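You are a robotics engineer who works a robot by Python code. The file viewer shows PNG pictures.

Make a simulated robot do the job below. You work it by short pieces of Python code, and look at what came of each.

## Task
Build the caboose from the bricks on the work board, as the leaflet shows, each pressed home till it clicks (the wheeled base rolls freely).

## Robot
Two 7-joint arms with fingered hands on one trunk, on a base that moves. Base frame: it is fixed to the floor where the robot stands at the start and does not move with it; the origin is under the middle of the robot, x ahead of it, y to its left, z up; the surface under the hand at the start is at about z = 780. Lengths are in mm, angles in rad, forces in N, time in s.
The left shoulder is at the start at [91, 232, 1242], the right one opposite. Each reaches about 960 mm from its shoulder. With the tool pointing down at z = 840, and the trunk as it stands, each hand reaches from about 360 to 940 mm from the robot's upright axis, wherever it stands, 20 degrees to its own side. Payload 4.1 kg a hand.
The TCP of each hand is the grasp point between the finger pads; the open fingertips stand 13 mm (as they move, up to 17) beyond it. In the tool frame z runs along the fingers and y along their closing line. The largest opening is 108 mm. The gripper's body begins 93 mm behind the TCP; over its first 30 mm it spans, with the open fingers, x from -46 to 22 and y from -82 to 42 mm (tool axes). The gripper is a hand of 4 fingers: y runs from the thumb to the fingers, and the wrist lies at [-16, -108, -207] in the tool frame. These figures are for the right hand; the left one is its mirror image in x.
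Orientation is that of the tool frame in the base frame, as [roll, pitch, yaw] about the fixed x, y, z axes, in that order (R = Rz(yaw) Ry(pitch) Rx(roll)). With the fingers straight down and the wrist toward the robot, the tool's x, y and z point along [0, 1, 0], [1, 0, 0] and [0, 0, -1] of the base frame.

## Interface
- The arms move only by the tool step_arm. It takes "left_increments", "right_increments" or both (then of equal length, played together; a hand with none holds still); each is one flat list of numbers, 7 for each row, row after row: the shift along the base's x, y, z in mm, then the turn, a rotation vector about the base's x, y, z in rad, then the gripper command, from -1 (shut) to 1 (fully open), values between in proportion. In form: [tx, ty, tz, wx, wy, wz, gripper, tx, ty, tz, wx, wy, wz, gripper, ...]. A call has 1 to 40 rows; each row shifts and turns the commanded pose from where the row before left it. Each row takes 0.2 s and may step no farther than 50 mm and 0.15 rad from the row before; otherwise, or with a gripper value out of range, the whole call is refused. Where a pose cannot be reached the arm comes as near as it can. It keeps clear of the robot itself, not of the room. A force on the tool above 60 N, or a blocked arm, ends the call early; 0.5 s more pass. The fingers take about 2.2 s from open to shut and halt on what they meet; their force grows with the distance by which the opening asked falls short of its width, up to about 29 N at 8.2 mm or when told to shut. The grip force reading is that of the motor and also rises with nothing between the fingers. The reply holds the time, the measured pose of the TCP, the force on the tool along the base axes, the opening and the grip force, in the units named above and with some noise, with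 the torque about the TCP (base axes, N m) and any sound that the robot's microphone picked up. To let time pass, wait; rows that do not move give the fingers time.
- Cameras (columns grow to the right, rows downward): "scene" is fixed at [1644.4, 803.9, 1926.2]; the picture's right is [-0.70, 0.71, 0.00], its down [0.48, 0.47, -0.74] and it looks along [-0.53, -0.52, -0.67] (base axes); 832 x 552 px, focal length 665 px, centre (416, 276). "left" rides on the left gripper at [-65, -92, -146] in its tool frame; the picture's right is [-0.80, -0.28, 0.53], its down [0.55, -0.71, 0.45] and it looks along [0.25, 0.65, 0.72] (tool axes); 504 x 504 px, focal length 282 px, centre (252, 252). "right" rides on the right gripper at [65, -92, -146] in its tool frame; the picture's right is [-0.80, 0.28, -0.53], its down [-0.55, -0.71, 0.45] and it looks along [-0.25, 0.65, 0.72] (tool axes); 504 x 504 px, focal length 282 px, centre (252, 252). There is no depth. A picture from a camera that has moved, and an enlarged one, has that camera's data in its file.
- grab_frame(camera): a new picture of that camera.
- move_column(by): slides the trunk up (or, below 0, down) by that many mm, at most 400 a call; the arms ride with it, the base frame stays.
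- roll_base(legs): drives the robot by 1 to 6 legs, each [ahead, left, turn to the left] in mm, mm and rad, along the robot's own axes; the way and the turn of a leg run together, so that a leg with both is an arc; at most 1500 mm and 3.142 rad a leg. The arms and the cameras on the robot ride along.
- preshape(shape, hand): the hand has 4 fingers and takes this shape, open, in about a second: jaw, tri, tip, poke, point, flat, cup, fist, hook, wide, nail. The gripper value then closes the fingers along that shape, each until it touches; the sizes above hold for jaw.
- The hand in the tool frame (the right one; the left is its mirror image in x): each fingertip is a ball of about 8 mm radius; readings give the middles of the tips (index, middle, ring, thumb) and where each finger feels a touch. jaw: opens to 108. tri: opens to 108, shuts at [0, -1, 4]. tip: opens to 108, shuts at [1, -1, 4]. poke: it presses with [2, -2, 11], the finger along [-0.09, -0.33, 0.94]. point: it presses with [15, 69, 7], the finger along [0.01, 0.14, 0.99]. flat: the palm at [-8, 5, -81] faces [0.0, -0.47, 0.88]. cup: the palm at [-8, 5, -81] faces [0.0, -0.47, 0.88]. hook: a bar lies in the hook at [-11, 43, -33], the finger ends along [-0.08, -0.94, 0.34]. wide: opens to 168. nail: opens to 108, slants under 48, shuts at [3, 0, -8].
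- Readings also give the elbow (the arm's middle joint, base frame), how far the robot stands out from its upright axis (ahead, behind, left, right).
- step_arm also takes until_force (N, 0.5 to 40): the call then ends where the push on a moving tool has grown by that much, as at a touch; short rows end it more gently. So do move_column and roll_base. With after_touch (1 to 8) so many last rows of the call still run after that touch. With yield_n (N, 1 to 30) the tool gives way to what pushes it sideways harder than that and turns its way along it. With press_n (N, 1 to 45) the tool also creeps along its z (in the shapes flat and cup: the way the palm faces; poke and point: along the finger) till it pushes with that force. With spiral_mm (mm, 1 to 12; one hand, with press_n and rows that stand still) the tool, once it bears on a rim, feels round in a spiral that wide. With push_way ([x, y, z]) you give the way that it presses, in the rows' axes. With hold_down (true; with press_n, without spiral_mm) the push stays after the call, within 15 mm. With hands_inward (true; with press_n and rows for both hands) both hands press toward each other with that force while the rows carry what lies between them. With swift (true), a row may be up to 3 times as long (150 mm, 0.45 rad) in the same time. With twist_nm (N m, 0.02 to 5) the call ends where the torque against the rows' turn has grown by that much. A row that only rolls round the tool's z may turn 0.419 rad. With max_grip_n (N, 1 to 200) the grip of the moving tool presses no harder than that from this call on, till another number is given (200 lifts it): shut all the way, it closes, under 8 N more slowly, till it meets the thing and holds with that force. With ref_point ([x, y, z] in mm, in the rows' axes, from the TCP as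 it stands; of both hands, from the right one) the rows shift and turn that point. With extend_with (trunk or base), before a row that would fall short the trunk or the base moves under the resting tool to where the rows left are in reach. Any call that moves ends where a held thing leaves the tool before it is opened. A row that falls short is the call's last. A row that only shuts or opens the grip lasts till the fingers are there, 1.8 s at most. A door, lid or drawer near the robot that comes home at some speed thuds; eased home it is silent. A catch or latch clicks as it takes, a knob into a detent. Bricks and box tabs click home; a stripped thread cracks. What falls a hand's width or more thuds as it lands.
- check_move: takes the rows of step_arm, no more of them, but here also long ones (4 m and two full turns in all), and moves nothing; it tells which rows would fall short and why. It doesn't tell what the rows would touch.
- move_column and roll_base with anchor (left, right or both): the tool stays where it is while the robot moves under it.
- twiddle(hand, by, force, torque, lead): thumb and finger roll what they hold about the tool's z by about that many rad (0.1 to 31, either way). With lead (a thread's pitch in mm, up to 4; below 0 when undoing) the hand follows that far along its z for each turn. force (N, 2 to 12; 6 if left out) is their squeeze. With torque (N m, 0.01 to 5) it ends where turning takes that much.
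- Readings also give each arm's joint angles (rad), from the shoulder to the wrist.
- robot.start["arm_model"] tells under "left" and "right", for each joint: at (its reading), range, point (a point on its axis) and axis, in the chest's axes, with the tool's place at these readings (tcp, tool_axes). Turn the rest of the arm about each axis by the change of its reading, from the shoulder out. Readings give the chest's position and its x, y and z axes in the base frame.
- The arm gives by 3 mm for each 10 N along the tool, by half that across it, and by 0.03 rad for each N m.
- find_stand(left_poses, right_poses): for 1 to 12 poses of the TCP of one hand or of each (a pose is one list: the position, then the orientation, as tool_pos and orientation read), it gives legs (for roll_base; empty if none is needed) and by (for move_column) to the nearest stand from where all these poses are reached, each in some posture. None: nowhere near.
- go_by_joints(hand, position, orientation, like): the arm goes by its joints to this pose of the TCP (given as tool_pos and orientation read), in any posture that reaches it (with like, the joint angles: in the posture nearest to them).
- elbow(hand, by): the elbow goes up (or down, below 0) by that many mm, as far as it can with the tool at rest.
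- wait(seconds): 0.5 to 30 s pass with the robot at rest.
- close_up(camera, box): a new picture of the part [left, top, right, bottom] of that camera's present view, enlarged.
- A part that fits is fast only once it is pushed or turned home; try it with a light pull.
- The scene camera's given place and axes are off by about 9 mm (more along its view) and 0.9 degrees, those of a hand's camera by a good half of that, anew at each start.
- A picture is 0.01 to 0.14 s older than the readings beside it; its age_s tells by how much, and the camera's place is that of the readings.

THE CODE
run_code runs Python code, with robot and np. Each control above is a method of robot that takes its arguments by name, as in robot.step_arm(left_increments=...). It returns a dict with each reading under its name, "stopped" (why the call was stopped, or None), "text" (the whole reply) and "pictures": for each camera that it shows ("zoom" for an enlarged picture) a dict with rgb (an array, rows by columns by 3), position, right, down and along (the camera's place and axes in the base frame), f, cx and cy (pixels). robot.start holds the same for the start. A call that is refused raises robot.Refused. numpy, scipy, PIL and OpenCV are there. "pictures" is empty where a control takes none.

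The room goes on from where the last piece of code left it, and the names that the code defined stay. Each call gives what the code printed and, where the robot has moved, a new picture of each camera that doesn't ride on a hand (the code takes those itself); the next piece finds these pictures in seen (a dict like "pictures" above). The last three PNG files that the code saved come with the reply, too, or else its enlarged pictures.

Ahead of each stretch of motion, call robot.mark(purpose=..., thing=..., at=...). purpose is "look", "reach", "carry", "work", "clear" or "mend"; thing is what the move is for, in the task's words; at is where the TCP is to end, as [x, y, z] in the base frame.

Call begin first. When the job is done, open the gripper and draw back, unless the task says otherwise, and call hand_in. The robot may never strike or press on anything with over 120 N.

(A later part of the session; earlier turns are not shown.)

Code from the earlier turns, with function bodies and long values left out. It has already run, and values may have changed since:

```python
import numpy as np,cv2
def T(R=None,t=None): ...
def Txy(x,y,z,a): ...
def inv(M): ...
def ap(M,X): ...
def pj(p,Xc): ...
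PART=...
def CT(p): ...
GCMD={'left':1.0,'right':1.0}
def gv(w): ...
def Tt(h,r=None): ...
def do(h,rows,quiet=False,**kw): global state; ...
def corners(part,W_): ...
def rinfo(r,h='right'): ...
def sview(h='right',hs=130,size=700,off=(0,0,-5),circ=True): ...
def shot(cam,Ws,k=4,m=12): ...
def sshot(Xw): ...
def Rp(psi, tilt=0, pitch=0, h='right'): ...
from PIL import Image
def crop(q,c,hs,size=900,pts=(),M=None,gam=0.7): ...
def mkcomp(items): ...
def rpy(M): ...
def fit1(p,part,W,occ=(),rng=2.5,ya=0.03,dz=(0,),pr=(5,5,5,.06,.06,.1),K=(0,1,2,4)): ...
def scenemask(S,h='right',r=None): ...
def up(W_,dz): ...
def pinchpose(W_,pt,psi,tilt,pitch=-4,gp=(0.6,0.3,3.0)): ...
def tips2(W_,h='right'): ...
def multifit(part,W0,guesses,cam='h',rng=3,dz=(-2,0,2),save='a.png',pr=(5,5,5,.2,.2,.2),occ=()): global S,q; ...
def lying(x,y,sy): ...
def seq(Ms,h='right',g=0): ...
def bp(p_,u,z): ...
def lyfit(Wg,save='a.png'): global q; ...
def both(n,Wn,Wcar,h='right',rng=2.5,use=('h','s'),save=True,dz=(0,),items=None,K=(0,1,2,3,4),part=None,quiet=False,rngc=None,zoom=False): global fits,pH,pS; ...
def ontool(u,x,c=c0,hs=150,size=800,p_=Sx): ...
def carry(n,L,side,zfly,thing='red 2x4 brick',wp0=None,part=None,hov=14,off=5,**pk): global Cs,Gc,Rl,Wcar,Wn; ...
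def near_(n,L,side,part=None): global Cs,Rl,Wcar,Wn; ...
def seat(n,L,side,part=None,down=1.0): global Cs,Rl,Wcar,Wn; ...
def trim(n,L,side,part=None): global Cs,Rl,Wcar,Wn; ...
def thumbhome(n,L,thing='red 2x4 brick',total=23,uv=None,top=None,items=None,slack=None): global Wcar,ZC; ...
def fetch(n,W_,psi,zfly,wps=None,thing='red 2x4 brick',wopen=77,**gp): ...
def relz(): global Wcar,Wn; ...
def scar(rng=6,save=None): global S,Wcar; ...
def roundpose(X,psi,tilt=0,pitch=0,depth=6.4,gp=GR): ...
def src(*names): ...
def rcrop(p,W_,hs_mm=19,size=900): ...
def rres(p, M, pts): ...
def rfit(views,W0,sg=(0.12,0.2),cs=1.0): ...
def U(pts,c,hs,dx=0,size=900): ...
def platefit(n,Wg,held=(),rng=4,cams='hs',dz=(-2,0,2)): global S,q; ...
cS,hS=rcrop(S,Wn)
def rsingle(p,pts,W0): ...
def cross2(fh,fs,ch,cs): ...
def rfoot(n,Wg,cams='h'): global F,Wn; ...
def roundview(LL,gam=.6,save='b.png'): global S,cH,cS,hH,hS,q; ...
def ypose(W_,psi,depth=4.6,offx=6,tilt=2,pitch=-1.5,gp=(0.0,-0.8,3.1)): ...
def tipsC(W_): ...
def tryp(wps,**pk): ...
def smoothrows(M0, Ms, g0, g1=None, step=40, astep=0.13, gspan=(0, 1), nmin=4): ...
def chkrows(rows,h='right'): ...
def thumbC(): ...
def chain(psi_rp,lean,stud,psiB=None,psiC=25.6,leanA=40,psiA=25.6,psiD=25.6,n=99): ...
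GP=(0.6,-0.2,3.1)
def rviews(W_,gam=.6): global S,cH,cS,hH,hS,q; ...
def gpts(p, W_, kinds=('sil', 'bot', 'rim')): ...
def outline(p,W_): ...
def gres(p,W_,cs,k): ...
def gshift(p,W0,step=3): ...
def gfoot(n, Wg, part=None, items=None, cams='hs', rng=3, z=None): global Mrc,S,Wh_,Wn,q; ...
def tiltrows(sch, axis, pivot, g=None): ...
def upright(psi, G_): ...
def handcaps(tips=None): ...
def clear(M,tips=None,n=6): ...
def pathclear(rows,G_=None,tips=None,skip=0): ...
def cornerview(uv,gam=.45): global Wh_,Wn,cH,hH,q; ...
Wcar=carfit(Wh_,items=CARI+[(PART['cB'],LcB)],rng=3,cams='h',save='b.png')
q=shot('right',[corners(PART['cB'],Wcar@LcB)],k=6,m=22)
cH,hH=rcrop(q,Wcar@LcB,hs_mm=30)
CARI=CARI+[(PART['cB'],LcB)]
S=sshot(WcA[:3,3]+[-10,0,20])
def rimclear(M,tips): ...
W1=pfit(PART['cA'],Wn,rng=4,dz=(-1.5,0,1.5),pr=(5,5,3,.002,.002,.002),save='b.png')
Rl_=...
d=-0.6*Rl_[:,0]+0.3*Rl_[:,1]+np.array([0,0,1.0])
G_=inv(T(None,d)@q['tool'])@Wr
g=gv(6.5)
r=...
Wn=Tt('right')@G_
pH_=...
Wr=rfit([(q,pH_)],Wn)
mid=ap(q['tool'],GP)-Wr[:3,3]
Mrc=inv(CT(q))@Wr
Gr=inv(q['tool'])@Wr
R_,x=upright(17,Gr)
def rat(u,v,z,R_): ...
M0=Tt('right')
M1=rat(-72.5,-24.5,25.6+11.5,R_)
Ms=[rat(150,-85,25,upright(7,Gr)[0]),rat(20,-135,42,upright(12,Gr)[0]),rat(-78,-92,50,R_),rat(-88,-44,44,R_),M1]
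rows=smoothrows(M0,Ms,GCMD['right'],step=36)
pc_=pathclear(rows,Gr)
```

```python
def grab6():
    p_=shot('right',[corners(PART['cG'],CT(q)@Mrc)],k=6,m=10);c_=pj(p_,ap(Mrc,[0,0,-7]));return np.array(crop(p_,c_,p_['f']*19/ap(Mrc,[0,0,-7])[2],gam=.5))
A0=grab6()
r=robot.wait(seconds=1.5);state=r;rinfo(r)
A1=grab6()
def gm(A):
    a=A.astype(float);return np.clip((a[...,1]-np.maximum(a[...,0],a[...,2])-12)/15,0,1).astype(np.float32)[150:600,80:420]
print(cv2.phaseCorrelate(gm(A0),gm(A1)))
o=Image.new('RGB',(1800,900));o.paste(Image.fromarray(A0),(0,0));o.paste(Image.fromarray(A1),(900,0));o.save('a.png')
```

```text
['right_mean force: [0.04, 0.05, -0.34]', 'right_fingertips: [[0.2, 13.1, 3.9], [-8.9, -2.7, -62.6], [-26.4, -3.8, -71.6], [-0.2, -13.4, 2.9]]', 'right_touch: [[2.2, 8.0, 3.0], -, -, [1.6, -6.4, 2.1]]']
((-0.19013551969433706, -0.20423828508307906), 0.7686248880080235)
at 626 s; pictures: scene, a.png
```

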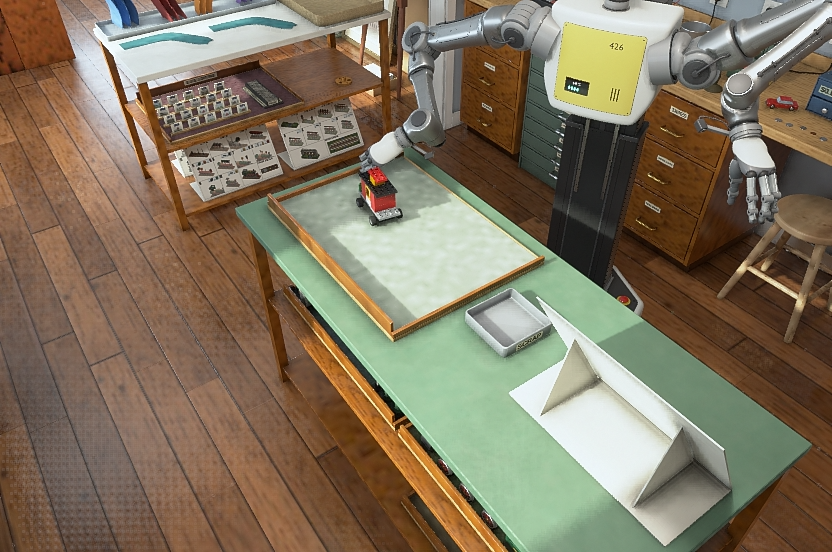

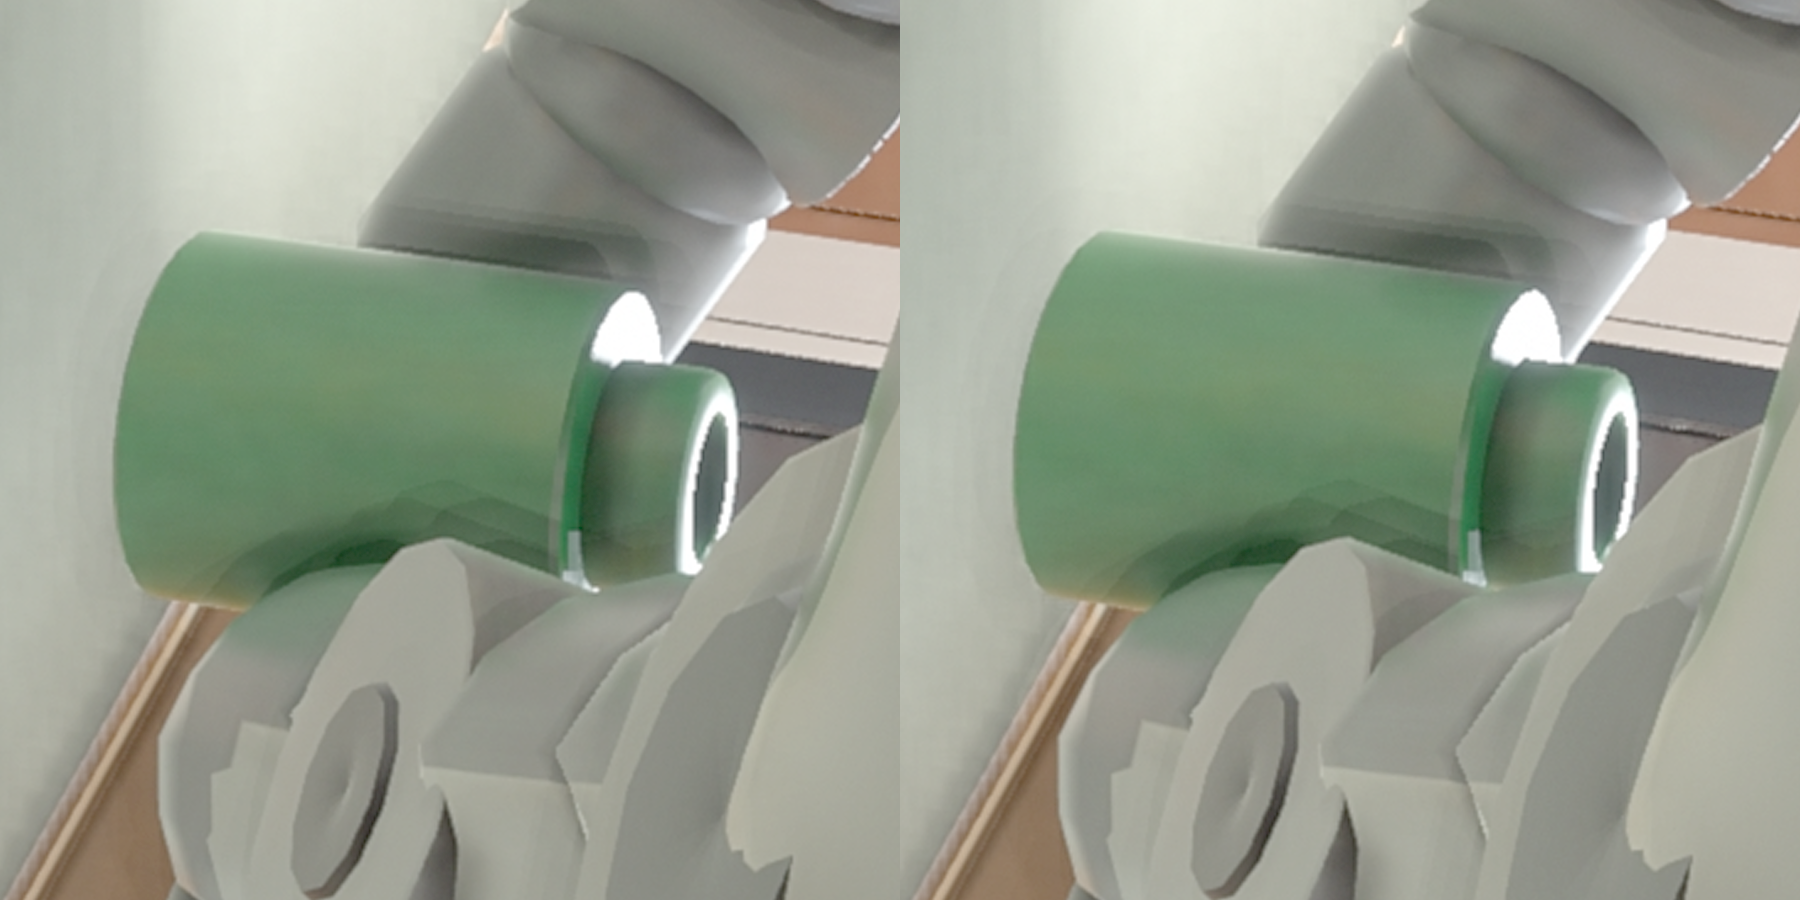

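```python
def nailclear(M,tips):
    A=inv(Wcar)@M;out={}
    for nm,t,a,b in(('ix',tips[0],(1.5,9.3),(8,2.5)),('th',tips[3],(-5,8.8),(-9.5,0))):
        P=ap(A,np.array([np.array(t)+[x_,a[0]+(b[0]-a[0])*k,a[1]+(b[1]-a[1])*k] for x_ in np.linspace(-5,5,11) for k in np.linspace(0,1,5)]))
        ds=min(np.min(np.hypot(np.maximum(np.hypot(P[:,0]-u,P[:,1]-v)-4.7,0),np.maximum(P[:,2]-10.8,0))-np.where((np.hypot(P[:,0]-u,P[:,1]-v)<4.7)&(P[:,2]<10.8),10.8-P[:,2],0)) for u,v in((-72,-8),(-56,-24),(-56,-8)))
        dw=np.min(np.hypot(np.maximum(-48-P[:,0],0),np.maximum(-32-P[:,1],0)));out[nm]=(round(ds,1),round(dw,1))
    return out
tn=state['right_fingertips'];t22=[[0.2,18.5,3.8],[0,0,0],[0,0,0],[-0.6,-18.5,2.6]]
for psi in(17,22,26,30,34):
    R_,x=upright(psi,Gr);M=rat(-72,-24,25.6,R_);big=[c for c in clear(M,None,300) if c[2] in('roof','wall') and c[1] not in('thn','ixn')][:2]
    print(psi,nailclear(M,tn),nailclear(M,t22),big)
```

```text
17 {'ix': (np.float64(-1.8), np.float64(21.7)), 'th': (np.float64(5.1), np.float64(2.4))} {'ix': (np.float64(2.7), np.float64(25.1)), 'th': (np.float64(9.9), np.float64(3.1))} [(4.3, 'th1', 'wall'), (5.5, 'ring2', 'roof')]
22 {'ix': (np.float64(-1.8), np.float64(23.5)), 'th': (np.float64(3.8), np.float64(1.9))} {'ix': (np.float64(3.7), np.float64(27.2)), 'th': (np.float64(8.6), np.float64(0.9))} [(3.5, 'th1', 'wall'), (4.7, 'ring2', 'roof')]
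26 {'ix': (np.float64(0.0), np.float64(24.9)), 'th': (np.float64(2.8), np.float64(1.6))} {'ix': (np.float64(4.6), np.float64(28.8)), 'th': (np.float64(7.7), np.float64(0.0))} [(3.0, 'th1', 'wall'), (4.0, 'ring2', 'roof')]
30 {'ix': (np.float64(0.8), np.float64(26.3)), 'th': (np.float64(1.9), np.float64(1.4))} {'ix': (np.float64(5.5), np.float64(30.4)), 'th': (np.float64(6.8), np.float64(0.0))} [(2.5, 'th1', 'wall'), (3.3, 'ring2', 'roof')]
34 {'ix': (np.float64(1.8), np.float64(27.6)), 'th': (np.float64(1.0), np.float64(1.3))} {'ix': (np.float64(6.6), np.float64(32.0)), 'th': (np.float64(6.0), np.float64(0.0))} [(2.1, 'th1', 'wall'), (2.6, 'ring2', 'roof')]
at 626 s; pictures: none, as the robot has not moved
```

```python
R_,x=upright(26,Gr);M0=Tt('right');M1=rat(-74.5,-25,25.6+11.5,R_)
Ms=[rat(150,-85,25,upright(8,Gr)[0]),rat(20,-130,42,upright(17,Gr)[0]),rat(-80,-90,48,R_),rat(-90,-44,43,R_),M1]
rows=smoothrows(M0,Ms,GCMD['right'],step=33);t=chkrows(rows);pc_=pathclear(rows,Gr);print(len(rows),t,pc_)
if 'every row' in t and min(c[0] for c in pc_)>2:
    robot.mark(purpose='carry',thing='green round brick',at=[float(v) for v in M1[:3,3]])
    r=do('right',rows);rinfo(r);print(r['right_joint angles'],Tt('right')[:3,3]-M1[:3,3])
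    Wh_=Wcar.copy();ft=cornerview((-72,-24),gam=.7)
    sview('right',150,circ=False).save('b.png')
```

```text
14 every row is in reach [(13.8, 'round', 'board'), (20.4, 'round', 'board'), (30.3, 'round', 'board'), (38.6, 'round', 'board'), (35.9, 'ix2', 'wh1-1'), (38.9, 'ixn', 'wh1-1'), (47.9, 'ixn', 'wh1-1'), (53.8, 'round', 'board'), (56.2, 'ixn', 'wh-1-1'), (44.0, 'ixn', 'wh-1-1'), (36.5, 'ixn', 'wh-1-1'), (25.7, 'round', 'deck'), (13.8, 'round', 'deck'), (4.3, 'thn', 'wall')]
t=628.8 right pos [ 614.3 -303.4  856.6] ori [3.087, 0.829, 1.982] F [0.4, 0.0, 0.0] Tq [-0.01, -0.01, 0.03] w 12.3 gf 12.8 | stop: None ['stops so far: 1, the hardest at 68 N']
['right_fingertips: [[0.2, 13.1, 3.9], [-8.9, -2.7, -62.6], [-26.4, -3.8, -71.6], [-0.4, -12.3, 2.6]]', 'right_touch: [[1.7, 7.7, 2.6], -, -, [1.9, -7.1, 2.1]]']
[0.188, 0.838, -0.768, 2.162, -0.318, -1.576, 0.482] [-0.38 -0.36  0.17]
car 0.65 [ 611.6 -381.4  824.3] [   0.07    0.1  -110.11] foot-seat [-4.34  0.57 11.48] axis [0.01 0.   1.  ]
at 629 s; pictures: scene, a.png, b.png
```

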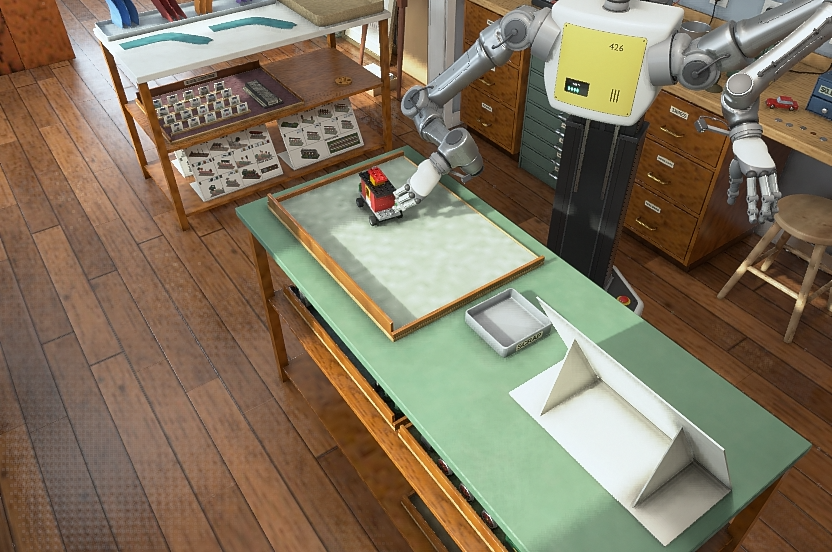

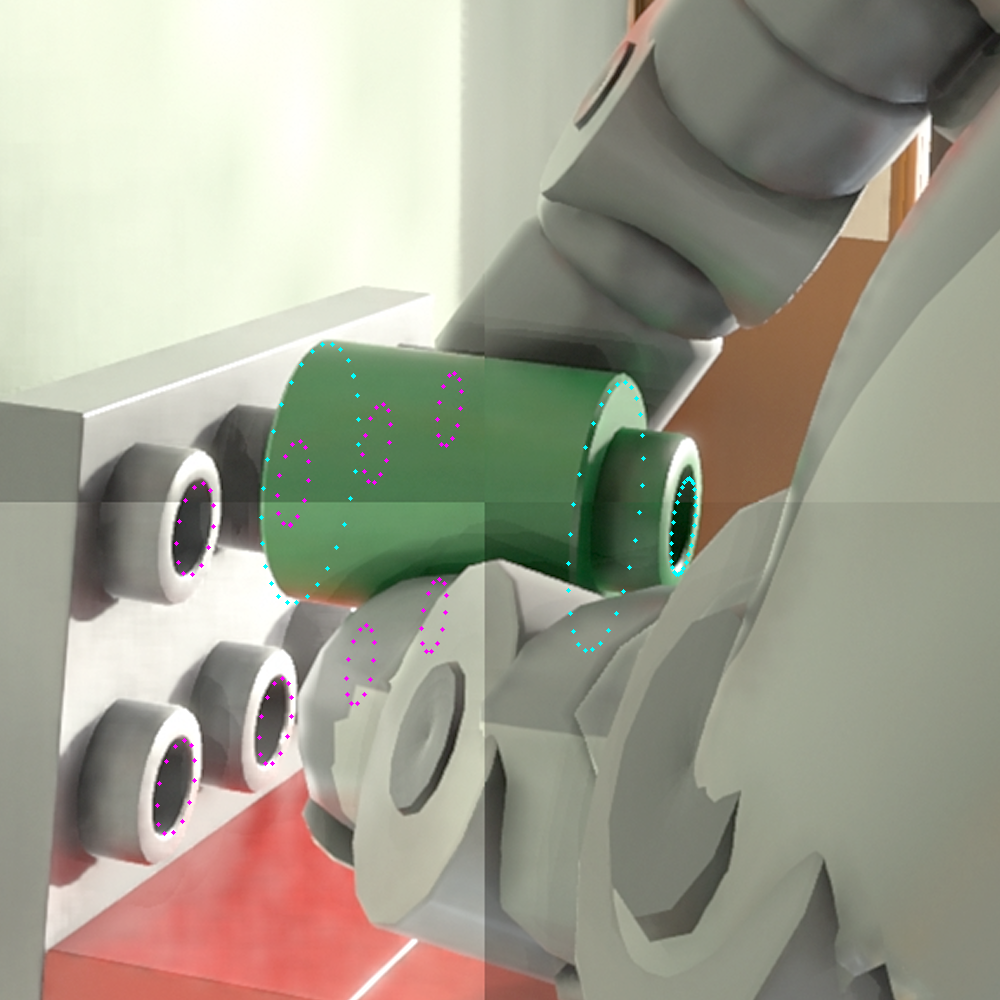

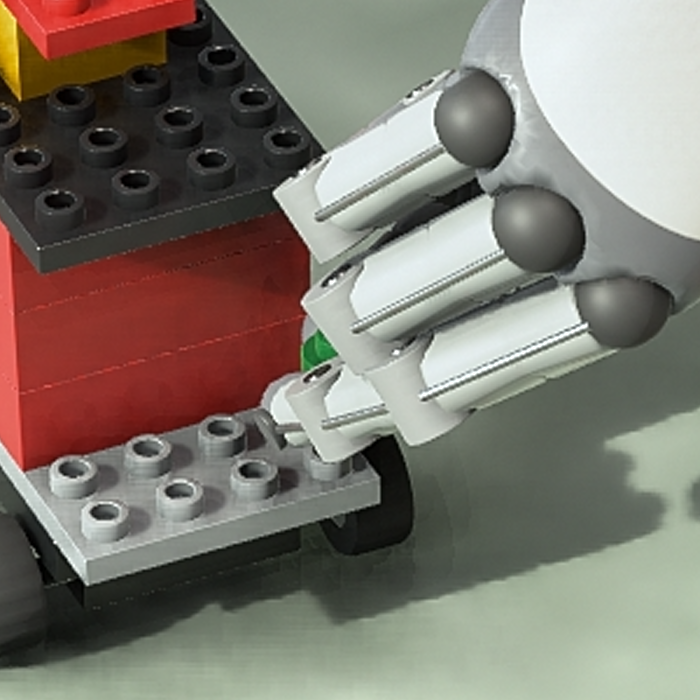

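```python
def scenecheck(gam=.7):
    global S,cS,hS,Wsc,Wns
    Rel=inv(Wh_)@Wn
    S=sshot(ap(Wh_,[-45,0,35]));scenemask(S);f=fit1(S,mkcomp(CARI),up(Wh_,822.8-Wh_[2,3]),rng=4,pr=(4,4,1,.01,.01,.06));Wsc=CT(S)@f['M'];Wns=Wsc@Rel
    print('scene car',round(f['inl'],2),np.round(Wsc[:3,3],1),rpy(Wsc));cS,hS=rcrop(S,Wns,hs_mm=26)
    pts=[([r_*np.cos(a),r_*np.sin(a),z],(0,255,255)) for a in np.linspace(0,6.28,30) for r_,z in((7.85,-.3),(7.85,-19.1),(2.8,4.4),(4.7,4.3))]
    A=inv(Wns)@Wsc;pts+=[(ap(A,[u+2.8*np.cos(a),v+2.8*np.sin(a),10.8]),(255,0,255)) for a in np.linspace(0,6.28,14) for u in(-56,-72) for v in(-24,-8,8)]
    o=Image.new('RGB',(1800,900));o.paste(crop(S,cS,hS,pts=pts,M=Wns,gam=gam),(0,0));o.paste(crop(S,cS,hS,gam=gam),(900,0));o.save('b.png')
scenecheck()
```

```text
scene car 0.56 [ 611.6 -381.7  823.1] [  -0.09   -0.08 -110.2 ]
at 629 s; pictures: b.png
```

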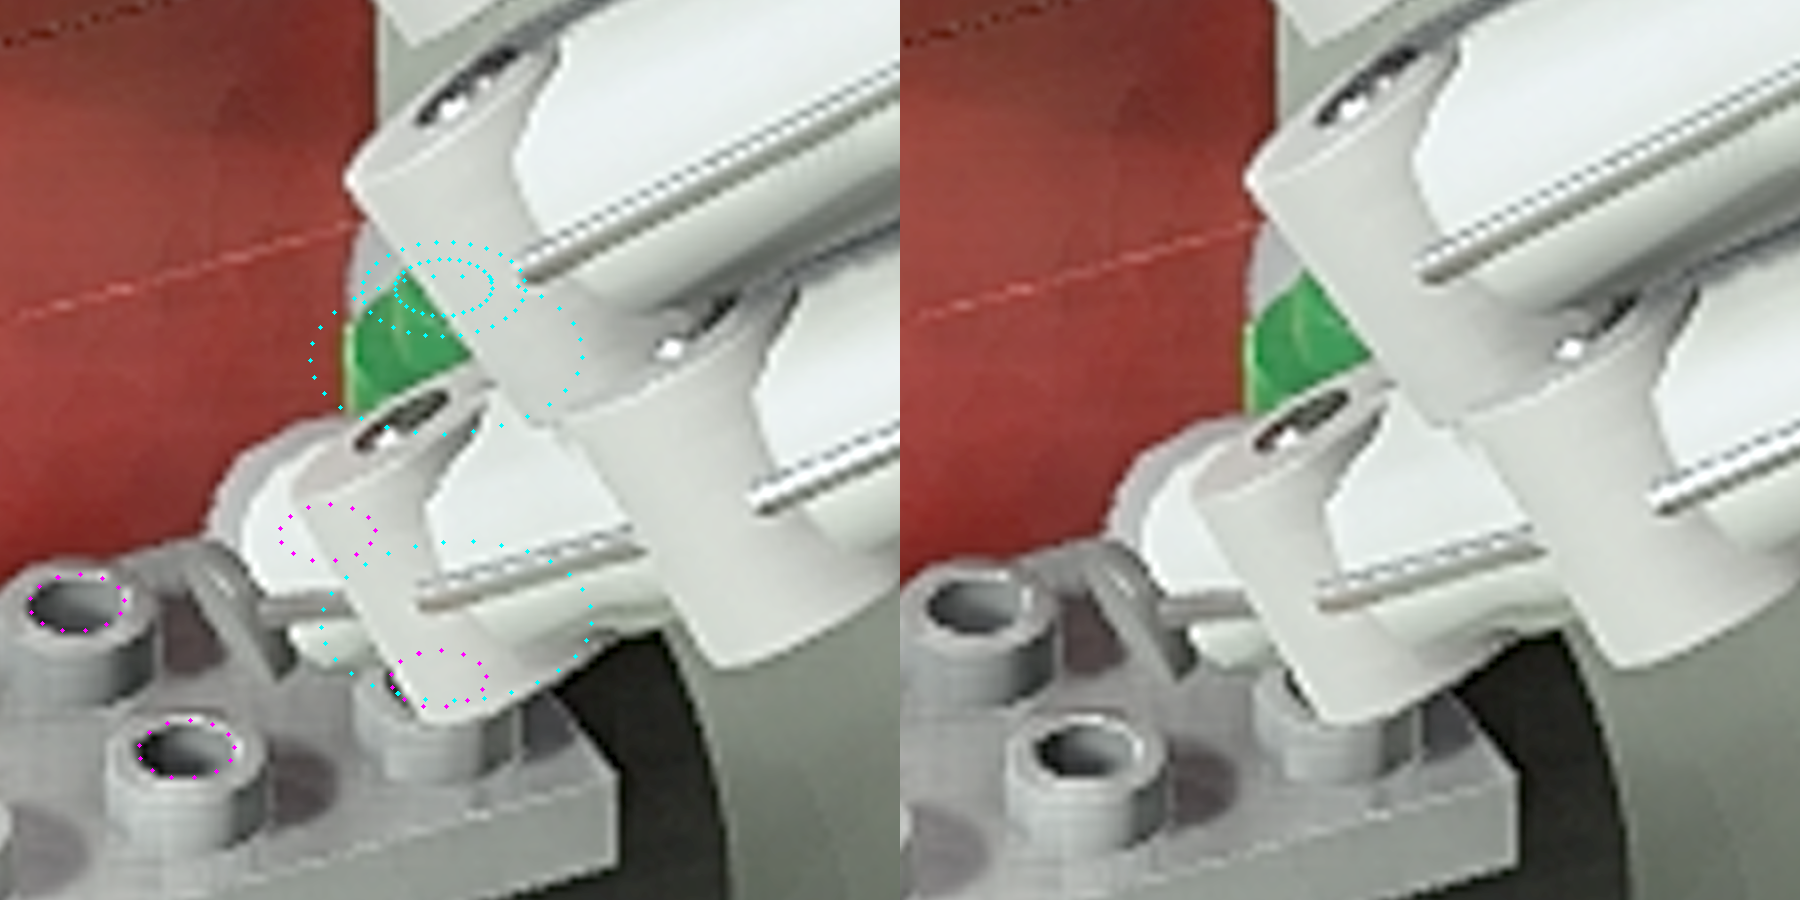

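```python
d=Wh_[:3,:3]@np.array([4.3,1.2,-5.4]);g=GCMD['right']
robot.mark(purpose='work',thing='green round brick',at=[float(v) for v in Tt('right')[:3,3]+d-[0,0,6]])
r=do('right',[list(d*k)+[0,0,0,g] for k in (.45,.38,.17)]);rinfo(r)
Mrc0=Mrc.copy();Mrc=T(None,-2.1*Mrc[:3,3]/np.linalg.norm(Mrc[:3,3]))@Mrc
ft=cornerview((-72,-24),gam=.7);scenecheck()
```

```text
t=630.5 right pos [ 615.7 -309.1  851.4] ori [3.087, 0.829, 1.982] F [0.8, 0.7, 0.1] Tq [-0.01, 0.04, 0.0] w 12.3 gf 13.0 | stop: None ['stops so far: 1, the hardest at 68 N']
['right_fingertips: [[0.2, 13.1, 3.9], [-8.9, -2.7, -62.6], [-26.4, -3.8, -71.6], [-0.4, -12.3, 2.6]]', 'right_touch: [[1.7, 8.2, 3.1], -, -, [1.6, -6.8, 2.2]]']
car 0.65 [ 610.9 -382.3  825.7] [   0.1    -0.05 -110.1 ] foot-seat [0.84 0.04 5.89] axis [0.01 0.   1.  ]
scene car 0.56 [ 611.6 -381.8  823.1] [  -0.09   -0.09 -110.19]
at 631 s; pictures: scene, a.png, b.png
```

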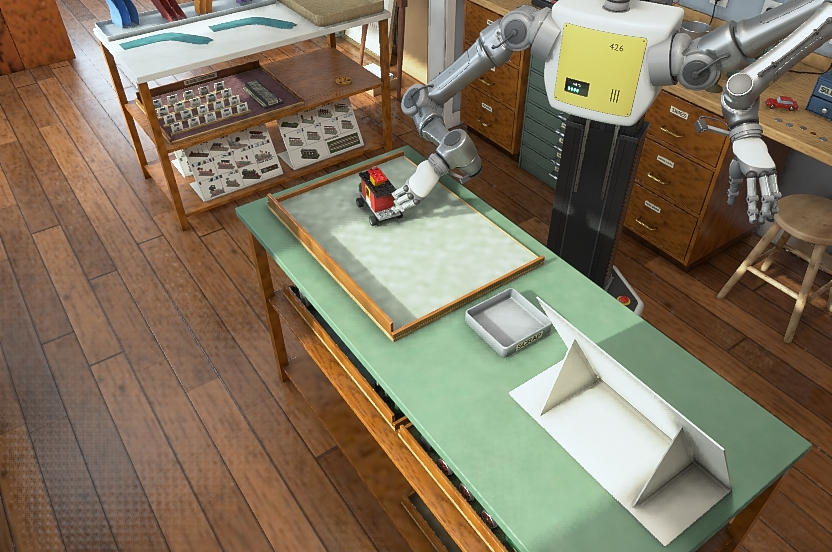

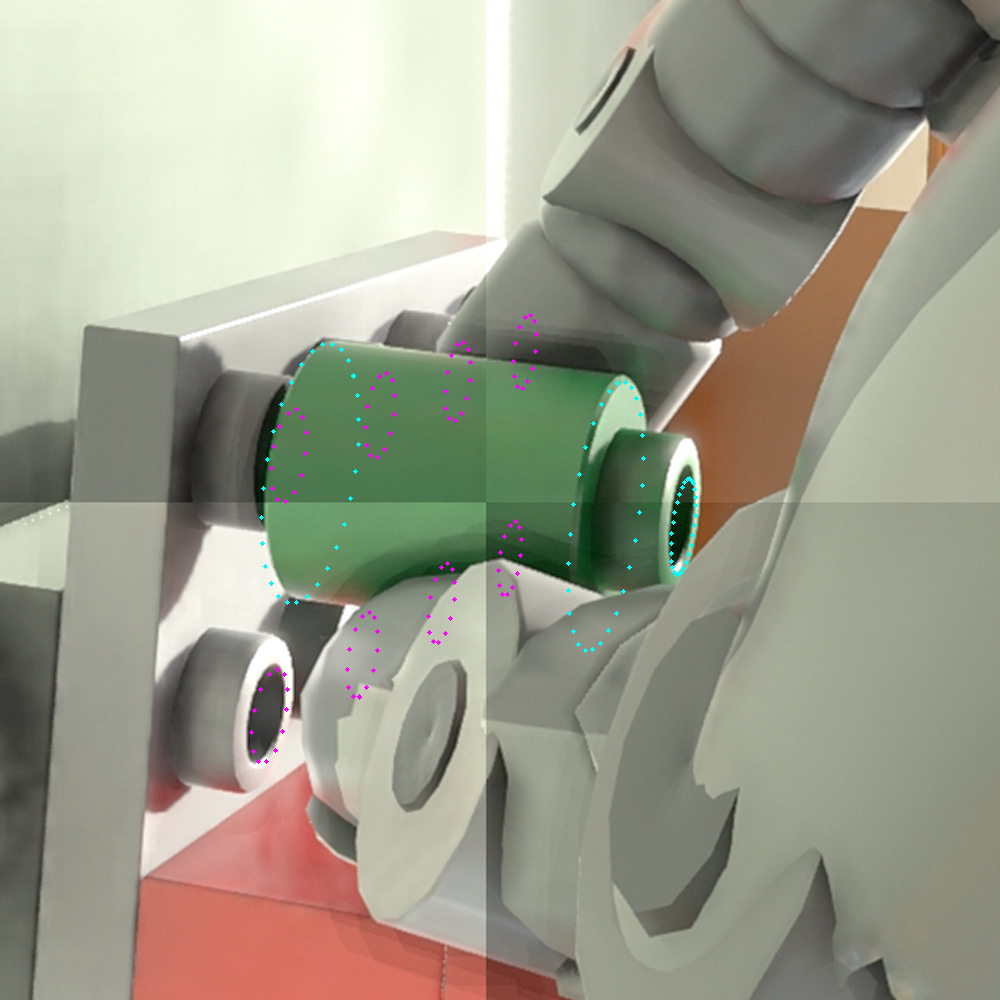

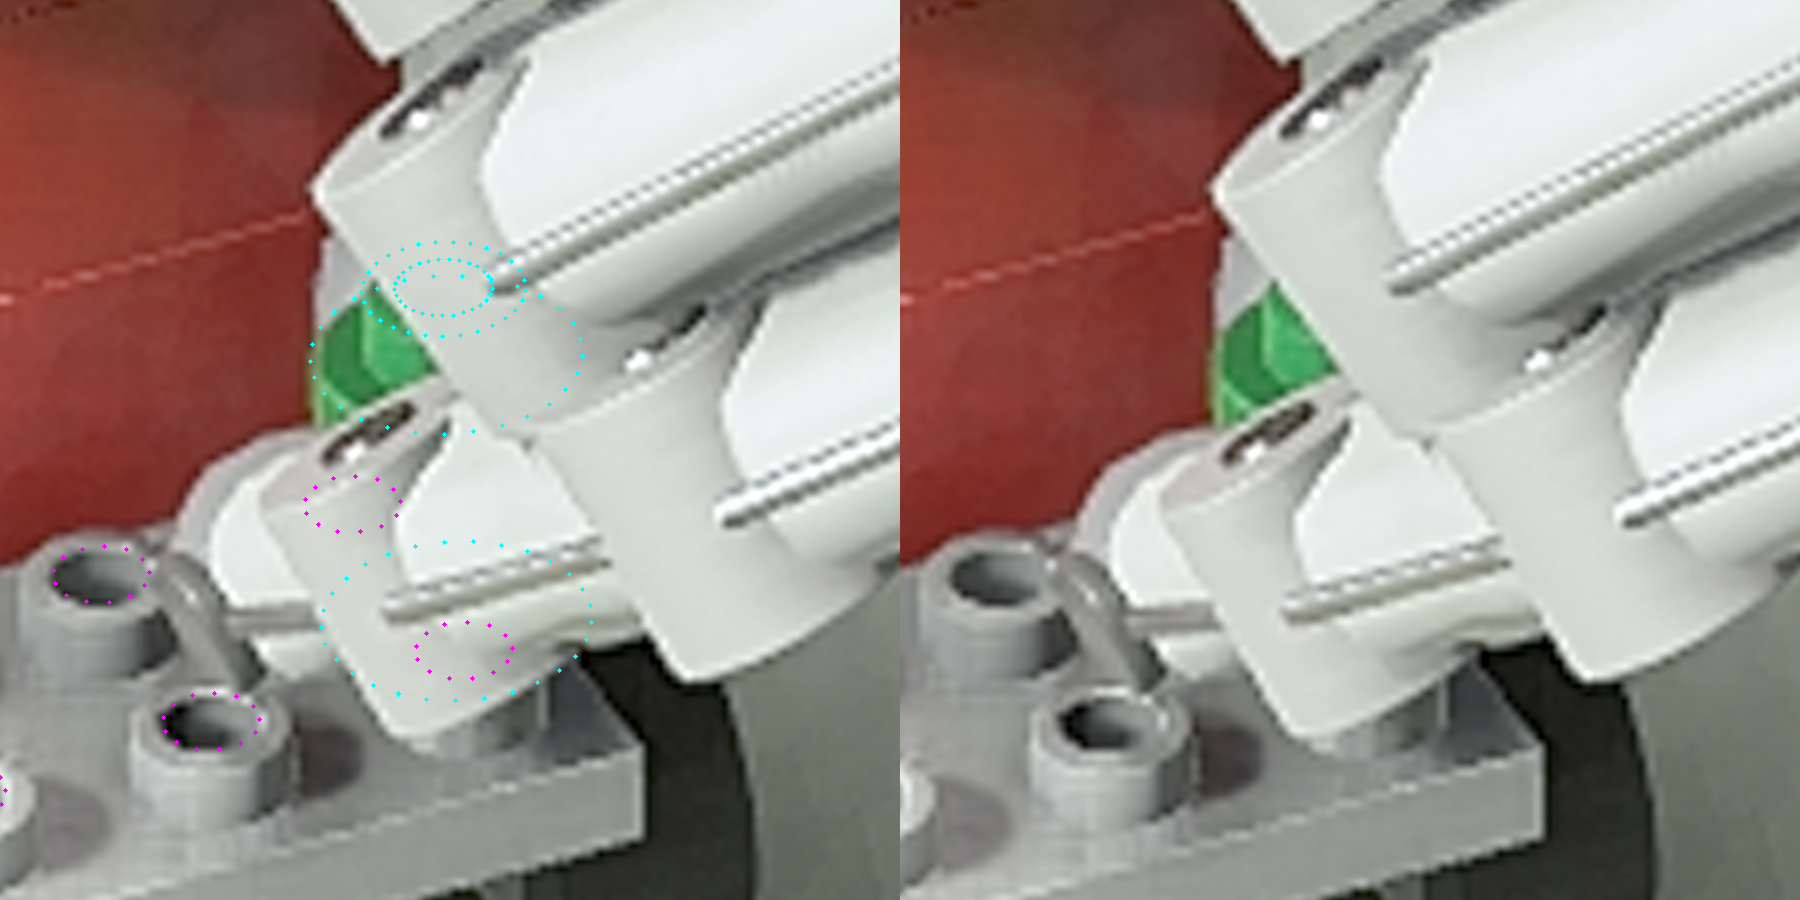

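```python
d=Wh_[:3,:3]@np.array([-0.35,0,0])
r=do('right',[[d[0],d[1],-1.3,0,0,0,g]]+[[0,0,-z,0,0,0,g] for z in(1.8,1.5,0,0)]);rinfo(r)
ft=cornerview((-72,-24),gam=.7);scenecheck()
```

```text
t=631.6 right pos [ 614.9 -308.2  847.3] ori [3.082, 0.829, 1.979] F [1.0, -0.1, 4.3] Tq [0.02, 0.0, -0.02] w 12.9 gf 13.5 | stop: None ['stops so far: 1, the hardest at 68 N']
['right_mean force: [0.79, -0.07, 3.24]', 'right_fingertips: [[0.2, 13.1, 3.9], [-8.9, -2.7, -62.6], [-26.4, -3.8, -71.6], [-0.4, -12.3, 2.6]]', 'right_touch: [[2.4, 8.6, 2.8], -, -, [2.5, -6.8, 1.7]]']
car 0.42 [ 610.6 -377.9  824.1] [   0.84    0.15 -109.58] foot-seat [1.96 1.98 1.39] axis [0.01 0.01 1.  ]
scene car 0.56 [ 611.7 -381.2  823. ] [  -0.1    -0.15 -110.18]
at 632 s; pictures: scene, a.png, b.png
```

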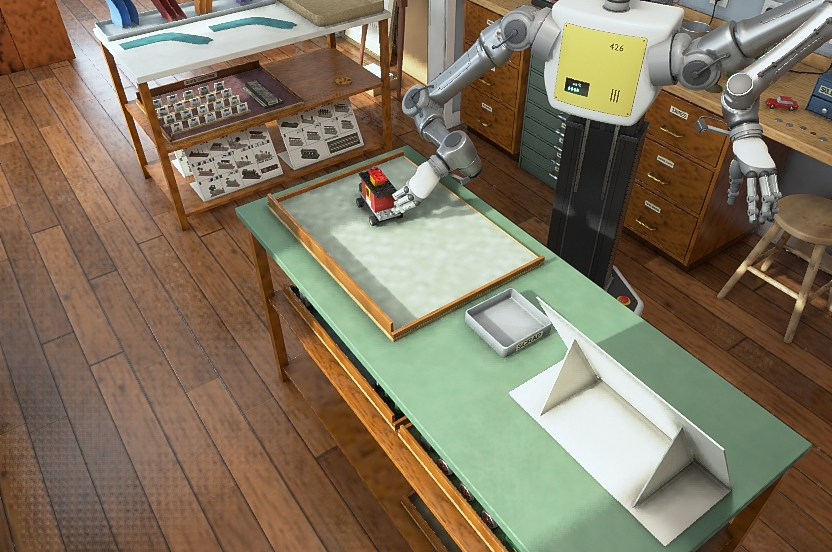

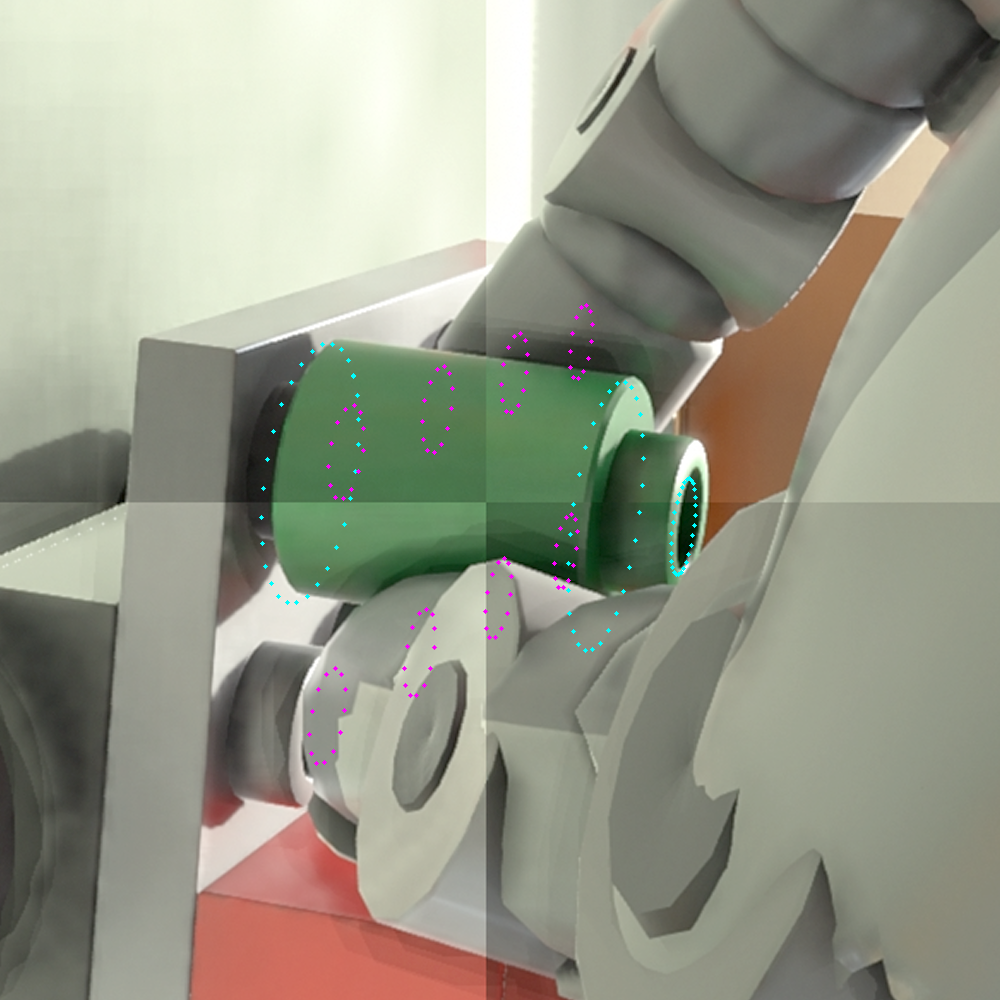

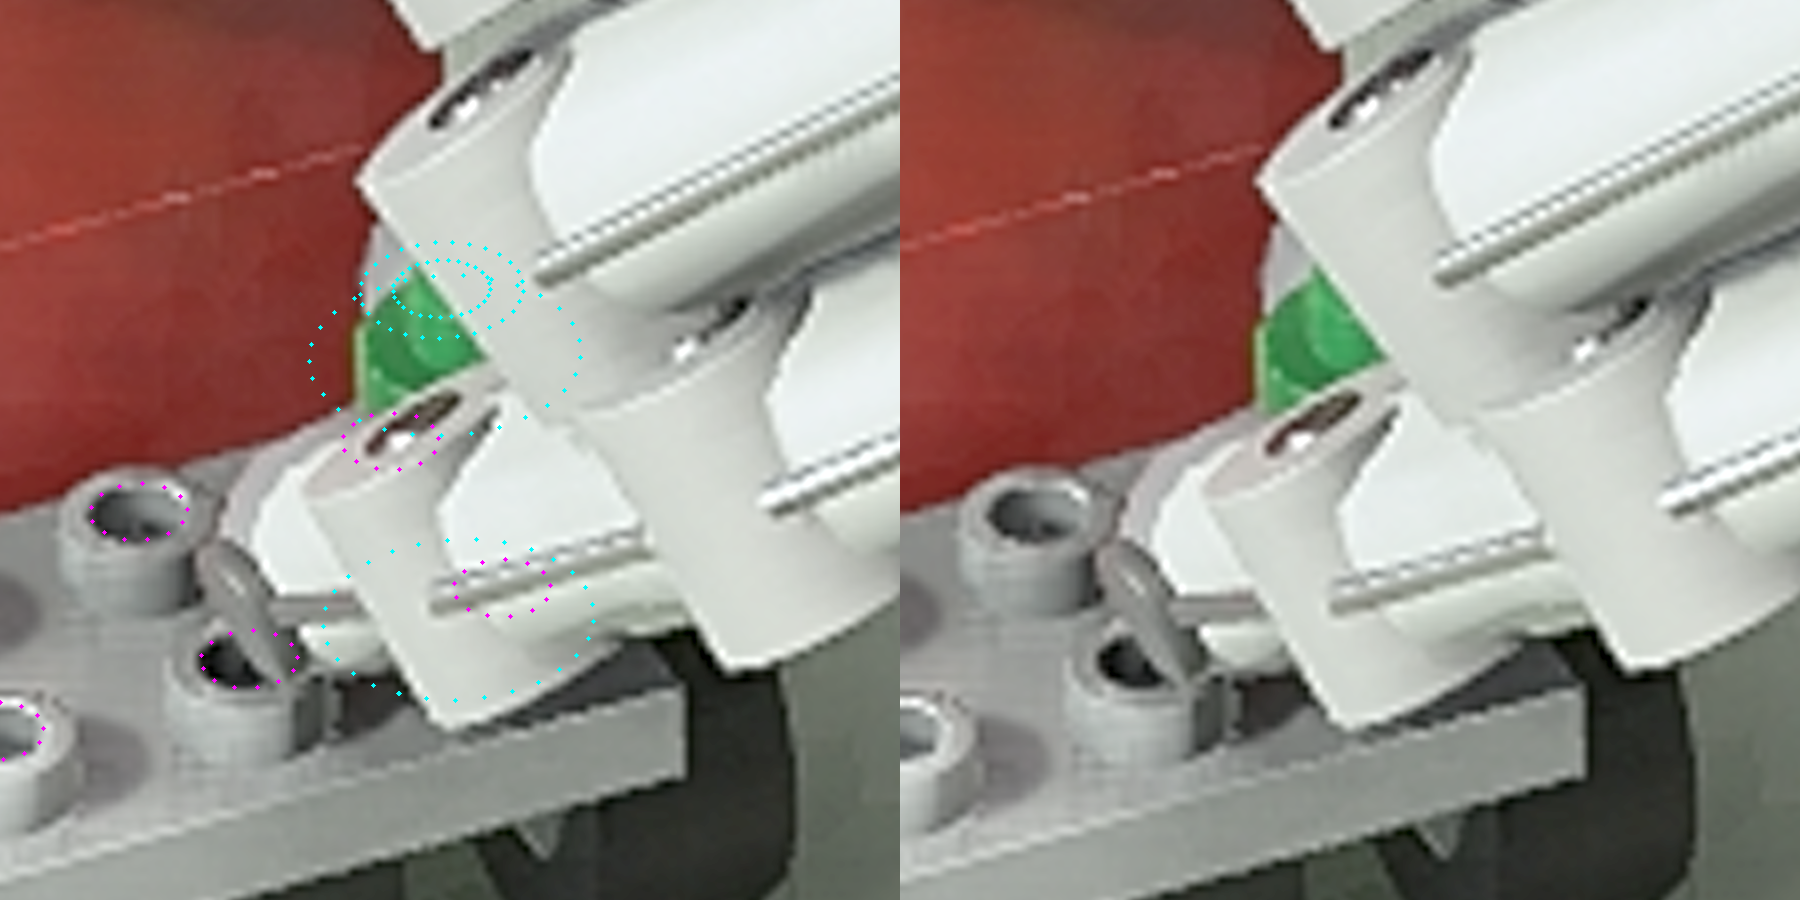

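```python
Wh_=Txy(611.5,-381.0,824.5,np.radians(-110.15));d=Wh_[:3,:3]@np.array([0,0.3,0])
r=do('right',[[d[0],d[1],-1.0,0,0,0,g]]+[[0,0,-z,0,0,0,g] for z in(1.1,0.8,0,0)]);rinfo(r)
ft=cornerview((-72,-24),gam=.7);scenecheck()
```

```text
t=632.7 right pos [ 614.7 -307.7  845. ] ori [3.082, 0.829, 1.979] F [-0.1, -1.2, 6.1] Tq [-0.02, 0.0, -0.01] w 13.0 gf 13.2 | stop: None ['stops so far: 1, the hardest at 68 N']
['right_mean force: [-0.07, 0.04, 5.57]', 'right_fingertips: [[0.2, 13.1, 3.9], [-8.9, -2.7, -62.6], [-26.4, -3.8, -71.6], [-0.4, -12.3, 2.6]]', 'right_touch: [[1.6, 8.8, 2.5], -, -, [1.8, -8.0, 2.9]]']
car 0.66 [ 612.3 -380.4  825.8] [  -0.15   -1.23 -110.05] foot-seat [ 0.41 -0.2   0.78] axis [ 0.03 -0.    1.  ]
scene car 0.56 [ 611.5 -381.8  823.9] [  -0.09   -1.4  -110.1 ]
at 633 s; pictures: scene, a.png, b.png
```

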